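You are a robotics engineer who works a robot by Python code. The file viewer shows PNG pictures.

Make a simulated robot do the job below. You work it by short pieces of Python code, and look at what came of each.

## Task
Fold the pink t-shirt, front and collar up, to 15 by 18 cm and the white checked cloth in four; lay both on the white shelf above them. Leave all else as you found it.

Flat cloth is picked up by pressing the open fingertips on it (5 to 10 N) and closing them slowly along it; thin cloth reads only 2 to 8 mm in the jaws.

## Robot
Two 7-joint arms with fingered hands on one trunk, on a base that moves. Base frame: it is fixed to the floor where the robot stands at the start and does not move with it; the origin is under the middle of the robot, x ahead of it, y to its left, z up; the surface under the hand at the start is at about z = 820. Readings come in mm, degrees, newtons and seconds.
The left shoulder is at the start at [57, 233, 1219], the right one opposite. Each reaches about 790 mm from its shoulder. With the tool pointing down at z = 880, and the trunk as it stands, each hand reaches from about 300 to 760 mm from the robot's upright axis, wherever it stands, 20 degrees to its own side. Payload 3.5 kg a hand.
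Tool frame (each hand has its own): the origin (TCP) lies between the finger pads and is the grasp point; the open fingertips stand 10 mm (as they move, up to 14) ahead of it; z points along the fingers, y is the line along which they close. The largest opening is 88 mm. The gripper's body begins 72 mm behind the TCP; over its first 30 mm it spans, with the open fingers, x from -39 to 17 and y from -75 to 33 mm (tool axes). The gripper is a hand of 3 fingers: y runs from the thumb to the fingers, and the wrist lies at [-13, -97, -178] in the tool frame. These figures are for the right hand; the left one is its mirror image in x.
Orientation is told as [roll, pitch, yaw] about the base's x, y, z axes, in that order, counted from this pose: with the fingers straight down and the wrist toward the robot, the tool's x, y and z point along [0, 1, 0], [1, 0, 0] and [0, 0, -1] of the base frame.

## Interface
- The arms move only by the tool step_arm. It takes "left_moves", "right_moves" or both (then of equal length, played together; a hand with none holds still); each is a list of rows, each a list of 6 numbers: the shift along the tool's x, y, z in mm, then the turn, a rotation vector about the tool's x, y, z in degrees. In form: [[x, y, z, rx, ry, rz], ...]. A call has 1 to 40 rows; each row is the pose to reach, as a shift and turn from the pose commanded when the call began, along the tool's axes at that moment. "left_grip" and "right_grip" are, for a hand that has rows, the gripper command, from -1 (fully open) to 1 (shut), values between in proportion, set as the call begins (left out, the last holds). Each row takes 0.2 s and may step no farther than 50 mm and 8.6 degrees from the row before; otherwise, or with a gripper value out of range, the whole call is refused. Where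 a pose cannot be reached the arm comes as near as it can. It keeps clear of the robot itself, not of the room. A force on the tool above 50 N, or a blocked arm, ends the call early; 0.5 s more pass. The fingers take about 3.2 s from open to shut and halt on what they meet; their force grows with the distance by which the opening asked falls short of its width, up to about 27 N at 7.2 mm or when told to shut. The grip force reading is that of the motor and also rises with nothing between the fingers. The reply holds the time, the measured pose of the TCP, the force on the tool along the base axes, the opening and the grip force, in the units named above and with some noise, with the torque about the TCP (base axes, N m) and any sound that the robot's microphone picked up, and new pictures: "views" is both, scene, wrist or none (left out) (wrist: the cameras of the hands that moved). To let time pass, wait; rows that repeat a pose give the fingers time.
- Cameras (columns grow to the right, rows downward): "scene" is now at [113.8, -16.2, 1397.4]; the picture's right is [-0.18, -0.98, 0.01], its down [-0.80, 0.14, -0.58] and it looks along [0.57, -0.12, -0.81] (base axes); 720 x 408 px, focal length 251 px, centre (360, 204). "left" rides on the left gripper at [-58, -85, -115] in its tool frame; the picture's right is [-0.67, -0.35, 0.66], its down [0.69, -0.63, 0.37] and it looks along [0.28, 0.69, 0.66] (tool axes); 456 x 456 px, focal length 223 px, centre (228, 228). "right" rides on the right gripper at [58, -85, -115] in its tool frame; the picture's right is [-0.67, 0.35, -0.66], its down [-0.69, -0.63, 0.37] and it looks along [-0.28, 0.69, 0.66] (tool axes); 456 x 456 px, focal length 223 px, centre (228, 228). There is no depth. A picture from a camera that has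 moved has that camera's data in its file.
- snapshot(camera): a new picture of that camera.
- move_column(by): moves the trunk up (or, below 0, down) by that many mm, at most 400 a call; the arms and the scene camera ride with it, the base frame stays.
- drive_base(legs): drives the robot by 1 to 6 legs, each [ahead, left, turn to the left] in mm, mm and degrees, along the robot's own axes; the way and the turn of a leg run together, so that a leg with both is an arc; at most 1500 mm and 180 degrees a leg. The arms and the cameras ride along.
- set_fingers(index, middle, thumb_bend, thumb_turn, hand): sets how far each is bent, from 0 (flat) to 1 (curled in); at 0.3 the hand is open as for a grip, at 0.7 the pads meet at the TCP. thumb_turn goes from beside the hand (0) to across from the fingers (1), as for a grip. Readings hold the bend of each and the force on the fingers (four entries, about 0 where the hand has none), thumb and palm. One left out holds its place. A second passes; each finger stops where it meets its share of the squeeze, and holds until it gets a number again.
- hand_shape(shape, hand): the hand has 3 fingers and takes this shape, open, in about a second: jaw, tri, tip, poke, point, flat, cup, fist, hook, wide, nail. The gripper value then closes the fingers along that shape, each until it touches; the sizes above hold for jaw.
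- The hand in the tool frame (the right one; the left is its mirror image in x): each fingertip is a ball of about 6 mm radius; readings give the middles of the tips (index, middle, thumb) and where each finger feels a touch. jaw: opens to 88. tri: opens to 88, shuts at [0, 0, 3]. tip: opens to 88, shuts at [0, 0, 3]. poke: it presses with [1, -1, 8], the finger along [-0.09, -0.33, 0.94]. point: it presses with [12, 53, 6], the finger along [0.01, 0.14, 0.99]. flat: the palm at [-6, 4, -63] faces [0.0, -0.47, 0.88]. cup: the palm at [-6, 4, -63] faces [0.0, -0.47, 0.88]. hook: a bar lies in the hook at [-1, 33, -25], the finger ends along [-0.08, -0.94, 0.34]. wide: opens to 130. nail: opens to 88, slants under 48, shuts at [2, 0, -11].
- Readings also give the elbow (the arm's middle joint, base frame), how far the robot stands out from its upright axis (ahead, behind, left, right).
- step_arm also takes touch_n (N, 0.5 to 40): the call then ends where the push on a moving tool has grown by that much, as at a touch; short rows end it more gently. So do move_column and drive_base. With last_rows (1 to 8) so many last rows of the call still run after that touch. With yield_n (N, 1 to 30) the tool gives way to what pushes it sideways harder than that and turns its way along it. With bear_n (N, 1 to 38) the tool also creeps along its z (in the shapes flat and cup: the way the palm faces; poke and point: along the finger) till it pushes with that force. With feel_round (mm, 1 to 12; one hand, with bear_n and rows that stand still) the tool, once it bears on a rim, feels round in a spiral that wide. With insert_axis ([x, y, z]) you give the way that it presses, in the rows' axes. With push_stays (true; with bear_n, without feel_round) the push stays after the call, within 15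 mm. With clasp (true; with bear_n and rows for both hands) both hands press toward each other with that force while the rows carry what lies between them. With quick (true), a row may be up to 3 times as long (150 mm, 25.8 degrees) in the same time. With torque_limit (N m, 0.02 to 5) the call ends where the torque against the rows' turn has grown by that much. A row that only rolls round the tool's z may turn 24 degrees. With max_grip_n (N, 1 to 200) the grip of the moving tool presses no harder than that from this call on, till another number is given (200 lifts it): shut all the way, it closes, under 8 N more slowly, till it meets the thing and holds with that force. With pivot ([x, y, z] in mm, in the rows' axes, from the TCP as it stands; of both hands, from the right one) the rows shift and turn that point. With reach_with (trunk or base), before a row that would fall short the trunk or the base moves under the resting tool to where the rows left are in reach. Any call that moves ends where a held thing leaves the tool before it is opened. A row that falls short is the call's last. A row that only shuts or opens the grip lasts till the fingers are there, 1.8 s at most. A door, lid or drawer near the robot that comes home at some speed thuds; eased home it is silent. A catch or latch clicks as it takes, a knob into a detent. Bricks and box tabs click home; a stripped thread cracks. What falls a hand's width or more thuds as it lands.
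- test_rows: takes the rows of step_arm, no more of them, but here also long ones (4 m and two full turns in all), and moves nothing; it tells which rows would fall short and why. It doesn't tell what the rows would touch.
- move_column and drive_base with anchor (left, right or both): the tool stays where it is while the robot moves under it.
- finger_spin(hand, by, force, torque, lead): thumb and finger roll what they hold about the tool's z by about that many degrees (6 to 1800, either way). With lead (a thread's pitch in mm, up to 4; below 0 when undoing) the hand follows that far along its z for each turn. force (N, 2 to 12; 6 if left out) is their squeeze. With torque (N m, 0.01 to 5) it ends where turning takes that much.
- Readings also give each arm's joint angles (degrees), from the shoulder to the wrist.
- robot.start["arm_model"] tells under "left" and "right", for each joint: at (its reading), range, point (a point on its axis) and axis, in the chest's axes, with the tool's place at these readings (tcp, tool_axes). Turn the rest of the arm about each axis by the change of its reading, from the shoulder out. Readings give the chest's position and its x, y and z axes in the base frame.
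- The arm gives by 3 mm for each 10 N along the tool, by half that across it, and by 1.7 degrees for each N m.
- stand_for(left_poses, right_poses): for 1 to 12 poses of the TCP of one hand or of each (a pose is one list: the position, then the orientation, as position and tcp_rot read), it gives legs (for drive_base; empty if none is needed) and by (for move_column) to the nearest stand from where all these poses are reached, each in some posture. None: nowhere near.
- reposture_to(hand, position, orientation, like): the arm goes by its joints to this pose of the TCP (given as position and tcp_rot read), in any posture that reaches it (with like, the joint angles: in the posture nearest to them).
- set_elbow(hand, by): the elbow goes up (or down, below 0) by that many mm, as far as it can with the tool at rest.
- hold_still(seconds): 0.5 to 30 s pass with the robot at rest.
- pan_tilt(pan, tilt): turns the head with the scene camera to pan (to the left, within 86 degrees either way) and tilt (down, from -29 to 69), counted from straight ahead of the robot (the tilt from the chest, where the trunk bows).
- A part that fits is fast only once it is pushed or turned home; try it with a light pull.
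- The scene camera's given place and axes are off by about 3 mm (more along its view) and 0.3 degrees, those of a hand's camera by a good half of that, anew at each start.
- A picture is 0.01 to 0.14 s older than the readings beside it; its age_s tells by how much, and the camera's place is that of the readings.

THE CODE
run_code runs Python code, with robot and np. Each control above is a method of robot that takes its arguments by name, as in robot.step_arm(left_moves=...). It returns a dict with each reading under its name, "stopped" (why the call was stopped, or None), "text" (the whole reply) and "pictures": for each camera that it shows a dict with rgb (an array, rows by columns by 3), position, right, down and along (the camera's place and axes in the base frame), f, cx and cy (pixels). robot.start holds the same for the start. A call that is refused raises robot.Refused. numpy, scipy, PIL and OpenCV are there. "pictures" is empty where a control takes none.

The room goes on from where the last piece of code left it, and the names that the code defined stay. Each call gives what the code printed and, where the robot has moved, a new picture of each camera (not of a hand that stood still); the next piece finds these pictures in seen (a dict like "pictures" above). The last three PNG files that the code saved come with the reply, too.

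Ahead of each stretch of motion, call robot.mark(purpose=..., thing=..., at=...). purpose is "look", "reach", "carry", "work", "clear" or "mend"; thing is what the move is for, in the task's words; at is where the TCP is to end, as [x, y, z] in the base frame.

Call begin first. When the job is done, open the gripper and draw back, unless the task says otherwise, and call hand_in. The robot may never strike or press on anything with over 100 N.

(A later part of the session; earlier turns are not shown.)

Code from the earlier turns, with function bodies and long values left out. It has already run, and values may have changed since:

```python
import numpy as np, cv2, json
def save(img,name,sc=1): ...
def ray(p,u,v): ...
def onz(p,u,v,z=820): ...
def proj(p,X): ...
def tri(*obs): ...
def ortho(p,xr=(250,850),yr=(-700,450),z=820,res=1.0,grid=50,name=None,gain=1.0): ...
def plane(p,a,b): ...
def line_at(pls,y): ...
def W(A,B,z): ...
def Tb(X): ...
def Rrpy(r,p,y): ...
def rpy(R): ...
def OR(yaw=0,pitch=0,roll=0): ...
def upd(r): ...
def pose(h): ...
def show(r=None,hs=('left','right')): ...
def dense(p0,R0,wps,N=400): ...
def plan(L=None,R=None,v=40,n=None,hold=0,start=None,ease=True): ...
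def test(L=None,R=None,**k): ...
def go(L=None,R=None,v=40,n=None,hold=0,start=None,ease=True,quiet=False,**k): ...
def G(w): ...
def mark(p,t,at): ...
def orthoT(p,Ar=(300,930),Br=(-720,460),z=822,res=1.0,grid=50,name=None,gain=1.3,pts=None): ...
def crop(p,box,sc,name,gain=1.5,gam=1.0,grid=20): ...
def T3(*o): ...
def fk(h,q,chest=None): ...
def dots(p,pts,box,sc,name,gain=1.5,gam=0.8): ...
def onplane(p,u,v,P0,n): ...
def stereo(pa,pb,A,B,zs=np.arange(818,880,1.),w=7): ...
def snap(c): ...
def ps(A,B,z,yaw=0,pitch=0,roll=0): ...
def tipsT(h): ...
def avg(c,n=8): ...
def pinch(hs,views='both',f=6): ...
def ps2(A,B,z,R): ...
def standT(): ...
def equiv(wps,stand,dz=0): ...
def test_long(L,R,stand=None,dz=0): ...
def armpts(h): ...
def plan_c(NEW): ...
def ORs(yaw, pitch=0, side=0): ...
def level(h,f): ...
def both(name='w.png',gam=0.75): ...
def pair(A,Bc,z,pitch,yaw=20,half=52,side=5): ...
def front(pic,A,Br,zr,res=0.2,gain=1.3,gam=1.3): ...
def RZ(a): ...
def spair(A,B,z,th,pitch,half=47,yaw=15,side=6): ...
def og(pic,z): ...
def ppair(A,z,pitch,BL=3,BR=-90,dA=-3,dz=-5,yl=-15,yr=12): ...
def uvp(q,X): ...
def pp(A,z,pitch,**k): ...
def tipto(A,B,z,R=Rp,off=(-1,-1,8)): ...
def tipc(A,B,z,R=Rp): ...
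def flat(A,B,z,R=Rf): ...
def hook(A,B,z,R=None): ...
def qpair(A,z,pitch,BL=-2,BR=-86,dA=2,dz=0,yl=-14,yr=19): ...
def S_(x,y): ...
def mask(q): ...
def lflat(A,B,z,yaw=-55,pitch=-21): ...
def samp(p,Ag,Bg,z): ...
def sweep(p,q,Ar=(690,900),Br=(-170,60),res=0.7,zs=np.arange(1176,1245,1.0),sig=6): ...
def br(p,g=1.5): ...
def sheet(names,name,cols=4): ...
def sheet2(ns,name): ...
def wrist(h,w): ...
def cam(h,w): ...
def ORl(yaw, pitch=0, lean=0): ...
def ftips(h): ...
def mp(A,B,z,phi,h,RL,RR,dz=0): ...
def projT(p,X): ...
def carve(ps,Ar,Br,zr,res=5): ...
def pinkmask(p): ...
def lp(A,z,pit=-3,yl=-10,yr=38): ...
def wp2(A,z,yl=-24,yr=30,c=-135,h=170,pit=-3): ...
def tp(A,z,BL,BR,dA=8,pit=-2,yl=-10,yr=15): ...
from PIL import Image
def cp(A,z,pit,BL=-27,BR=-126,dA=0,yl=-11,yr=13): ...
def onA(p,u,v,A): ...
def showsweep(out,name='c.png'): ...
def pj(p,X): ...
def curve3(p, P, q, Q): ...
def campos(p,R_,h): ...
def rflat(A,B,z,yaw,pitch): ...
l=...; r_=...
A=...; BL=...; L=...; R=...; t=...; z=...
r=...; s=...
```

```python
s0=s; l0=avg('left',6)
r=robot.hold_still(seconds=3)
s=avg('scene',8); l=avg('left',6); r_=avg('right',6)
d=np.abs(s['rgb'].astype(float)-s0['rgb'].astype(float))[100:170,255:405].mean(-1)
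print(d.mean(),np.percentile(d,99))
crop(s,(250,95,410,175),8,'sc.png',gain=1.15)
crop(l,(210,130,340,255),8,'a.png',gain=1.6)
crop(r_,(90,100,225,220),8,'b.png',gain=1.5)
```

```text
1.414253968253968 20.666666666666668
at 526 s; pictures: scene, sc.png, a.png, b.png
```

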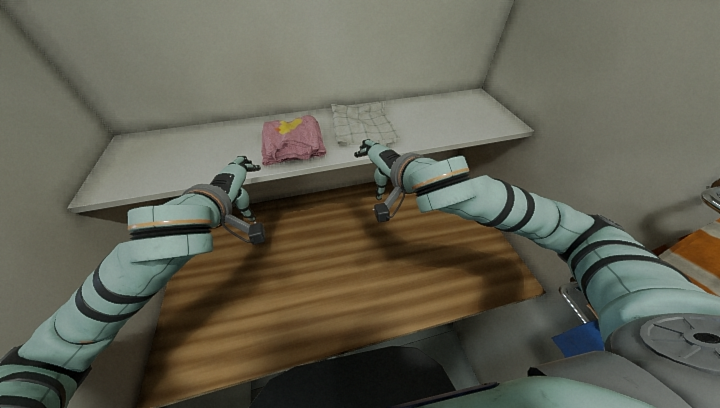

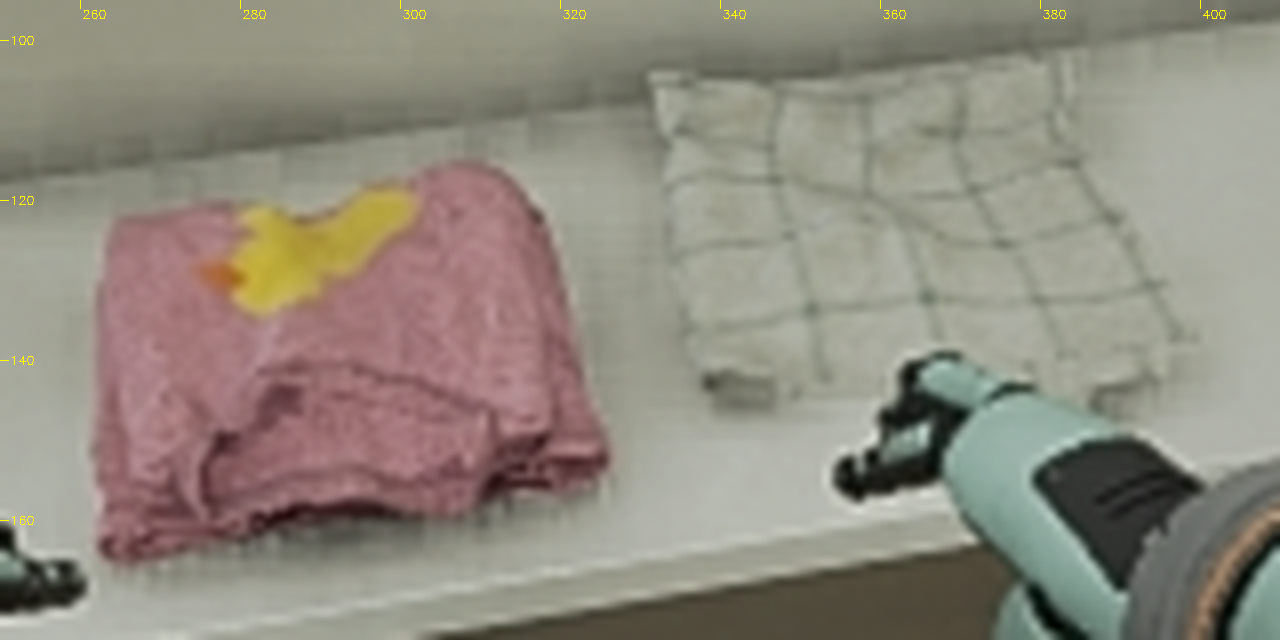

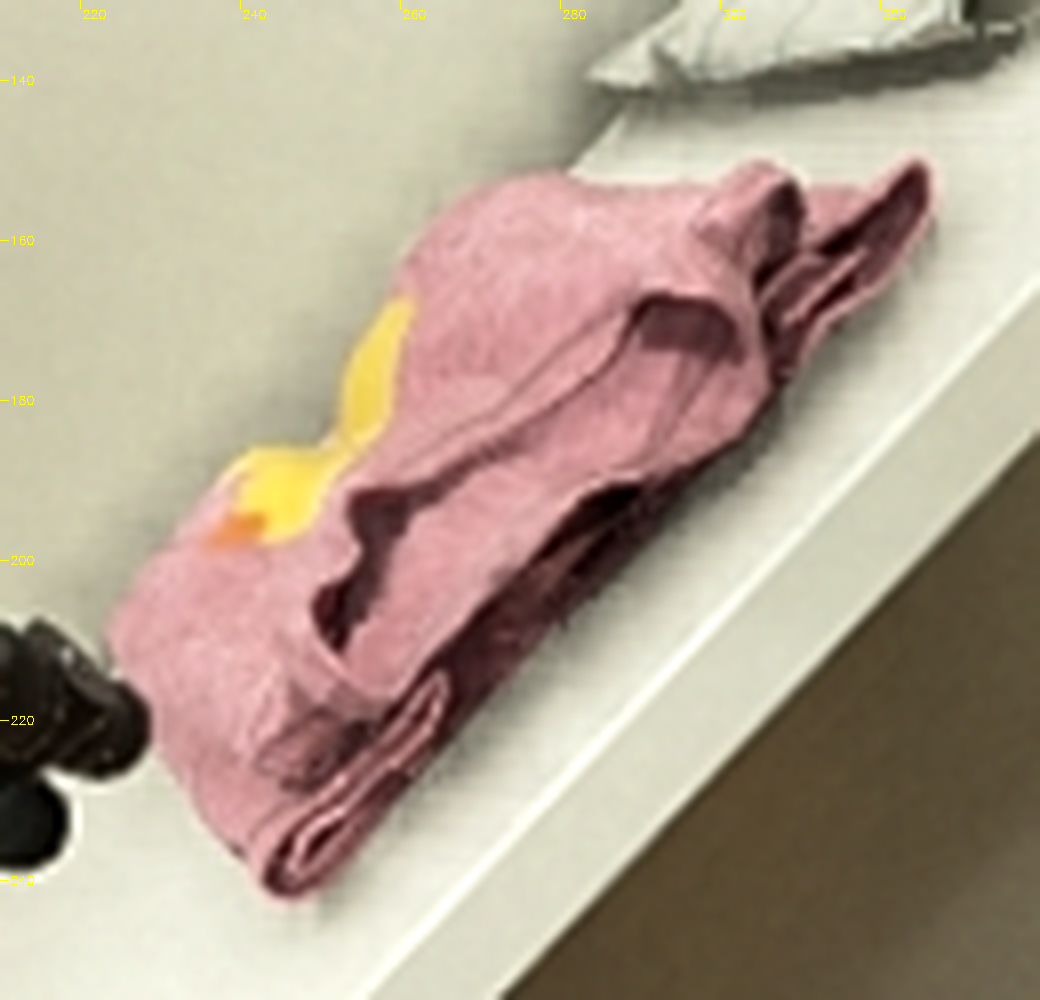

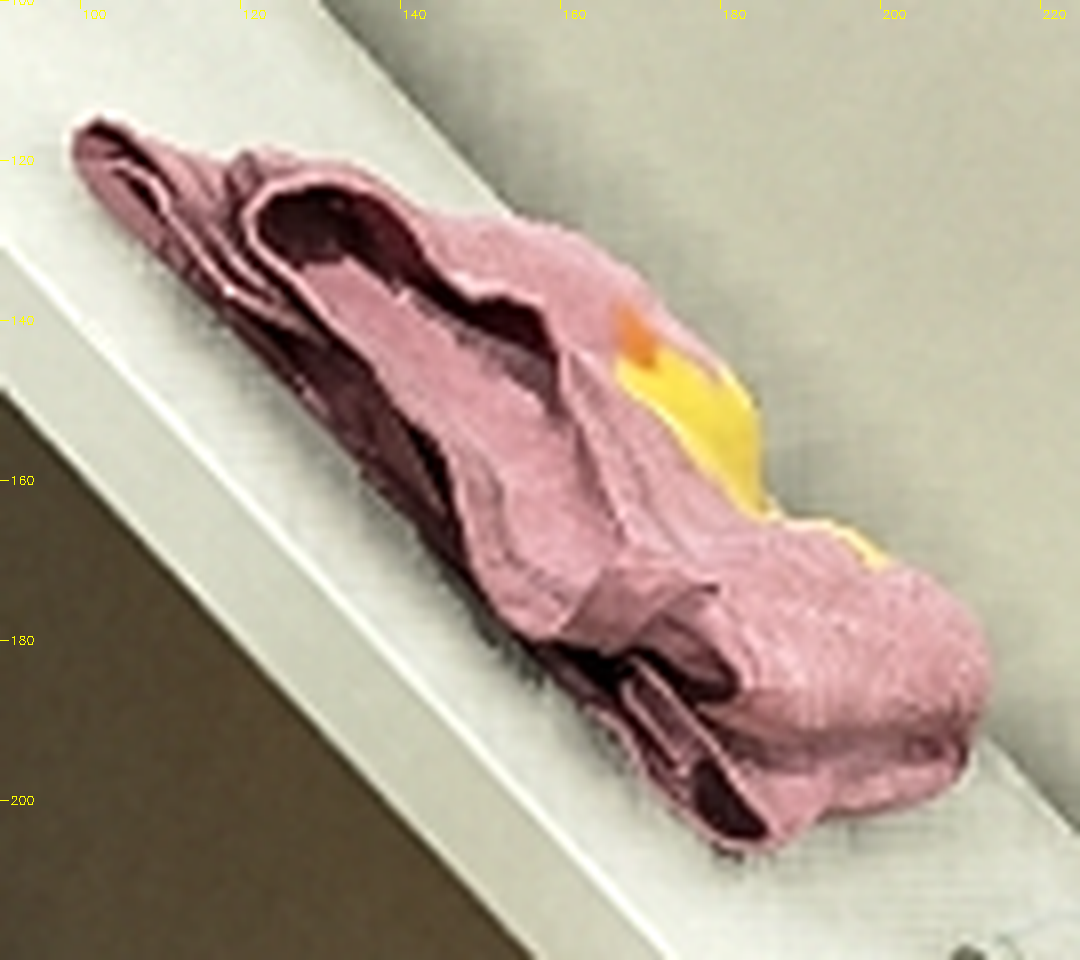

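```python
print('Ltip',T3((l,257,217),(r_,121,129)))
print('Rtip',T3((l,306,177),(r_,159,179)))
print('R collar edge',T3((l,301,185),(r_,153,177)))
print('hem L',T3((l,244,240),(r_,101,115)))
print('hem R',T3((l,325,150),(r_,186,204)))
print('beak',T3((l,236,198),(r_,168,138)))
```

```text
Ltip (array([ 695.5,    6.2, 1198.8]), [0.1, 0.1])
Rtip (array([ 691.7,  -69.7, 1190.4]), [1.4, 1.4])
R collar edge (array([ 697.6,  -60.7, 1184.9]), [0.6, 0.6])
hem L (array([ 699.8,   38.7, 1189.8]), [0.7, 0.7])
hem R (array([ 703.5, -113.6, 1190.9]), [0.4, 0.4])
beak (array([ 804.2,    0.7, 1212.7]), [0.4, 0.4])
at 526 s; pictures: none, as the robot has not moved
```

Request:
hand_in()

```text
Handed in.
```

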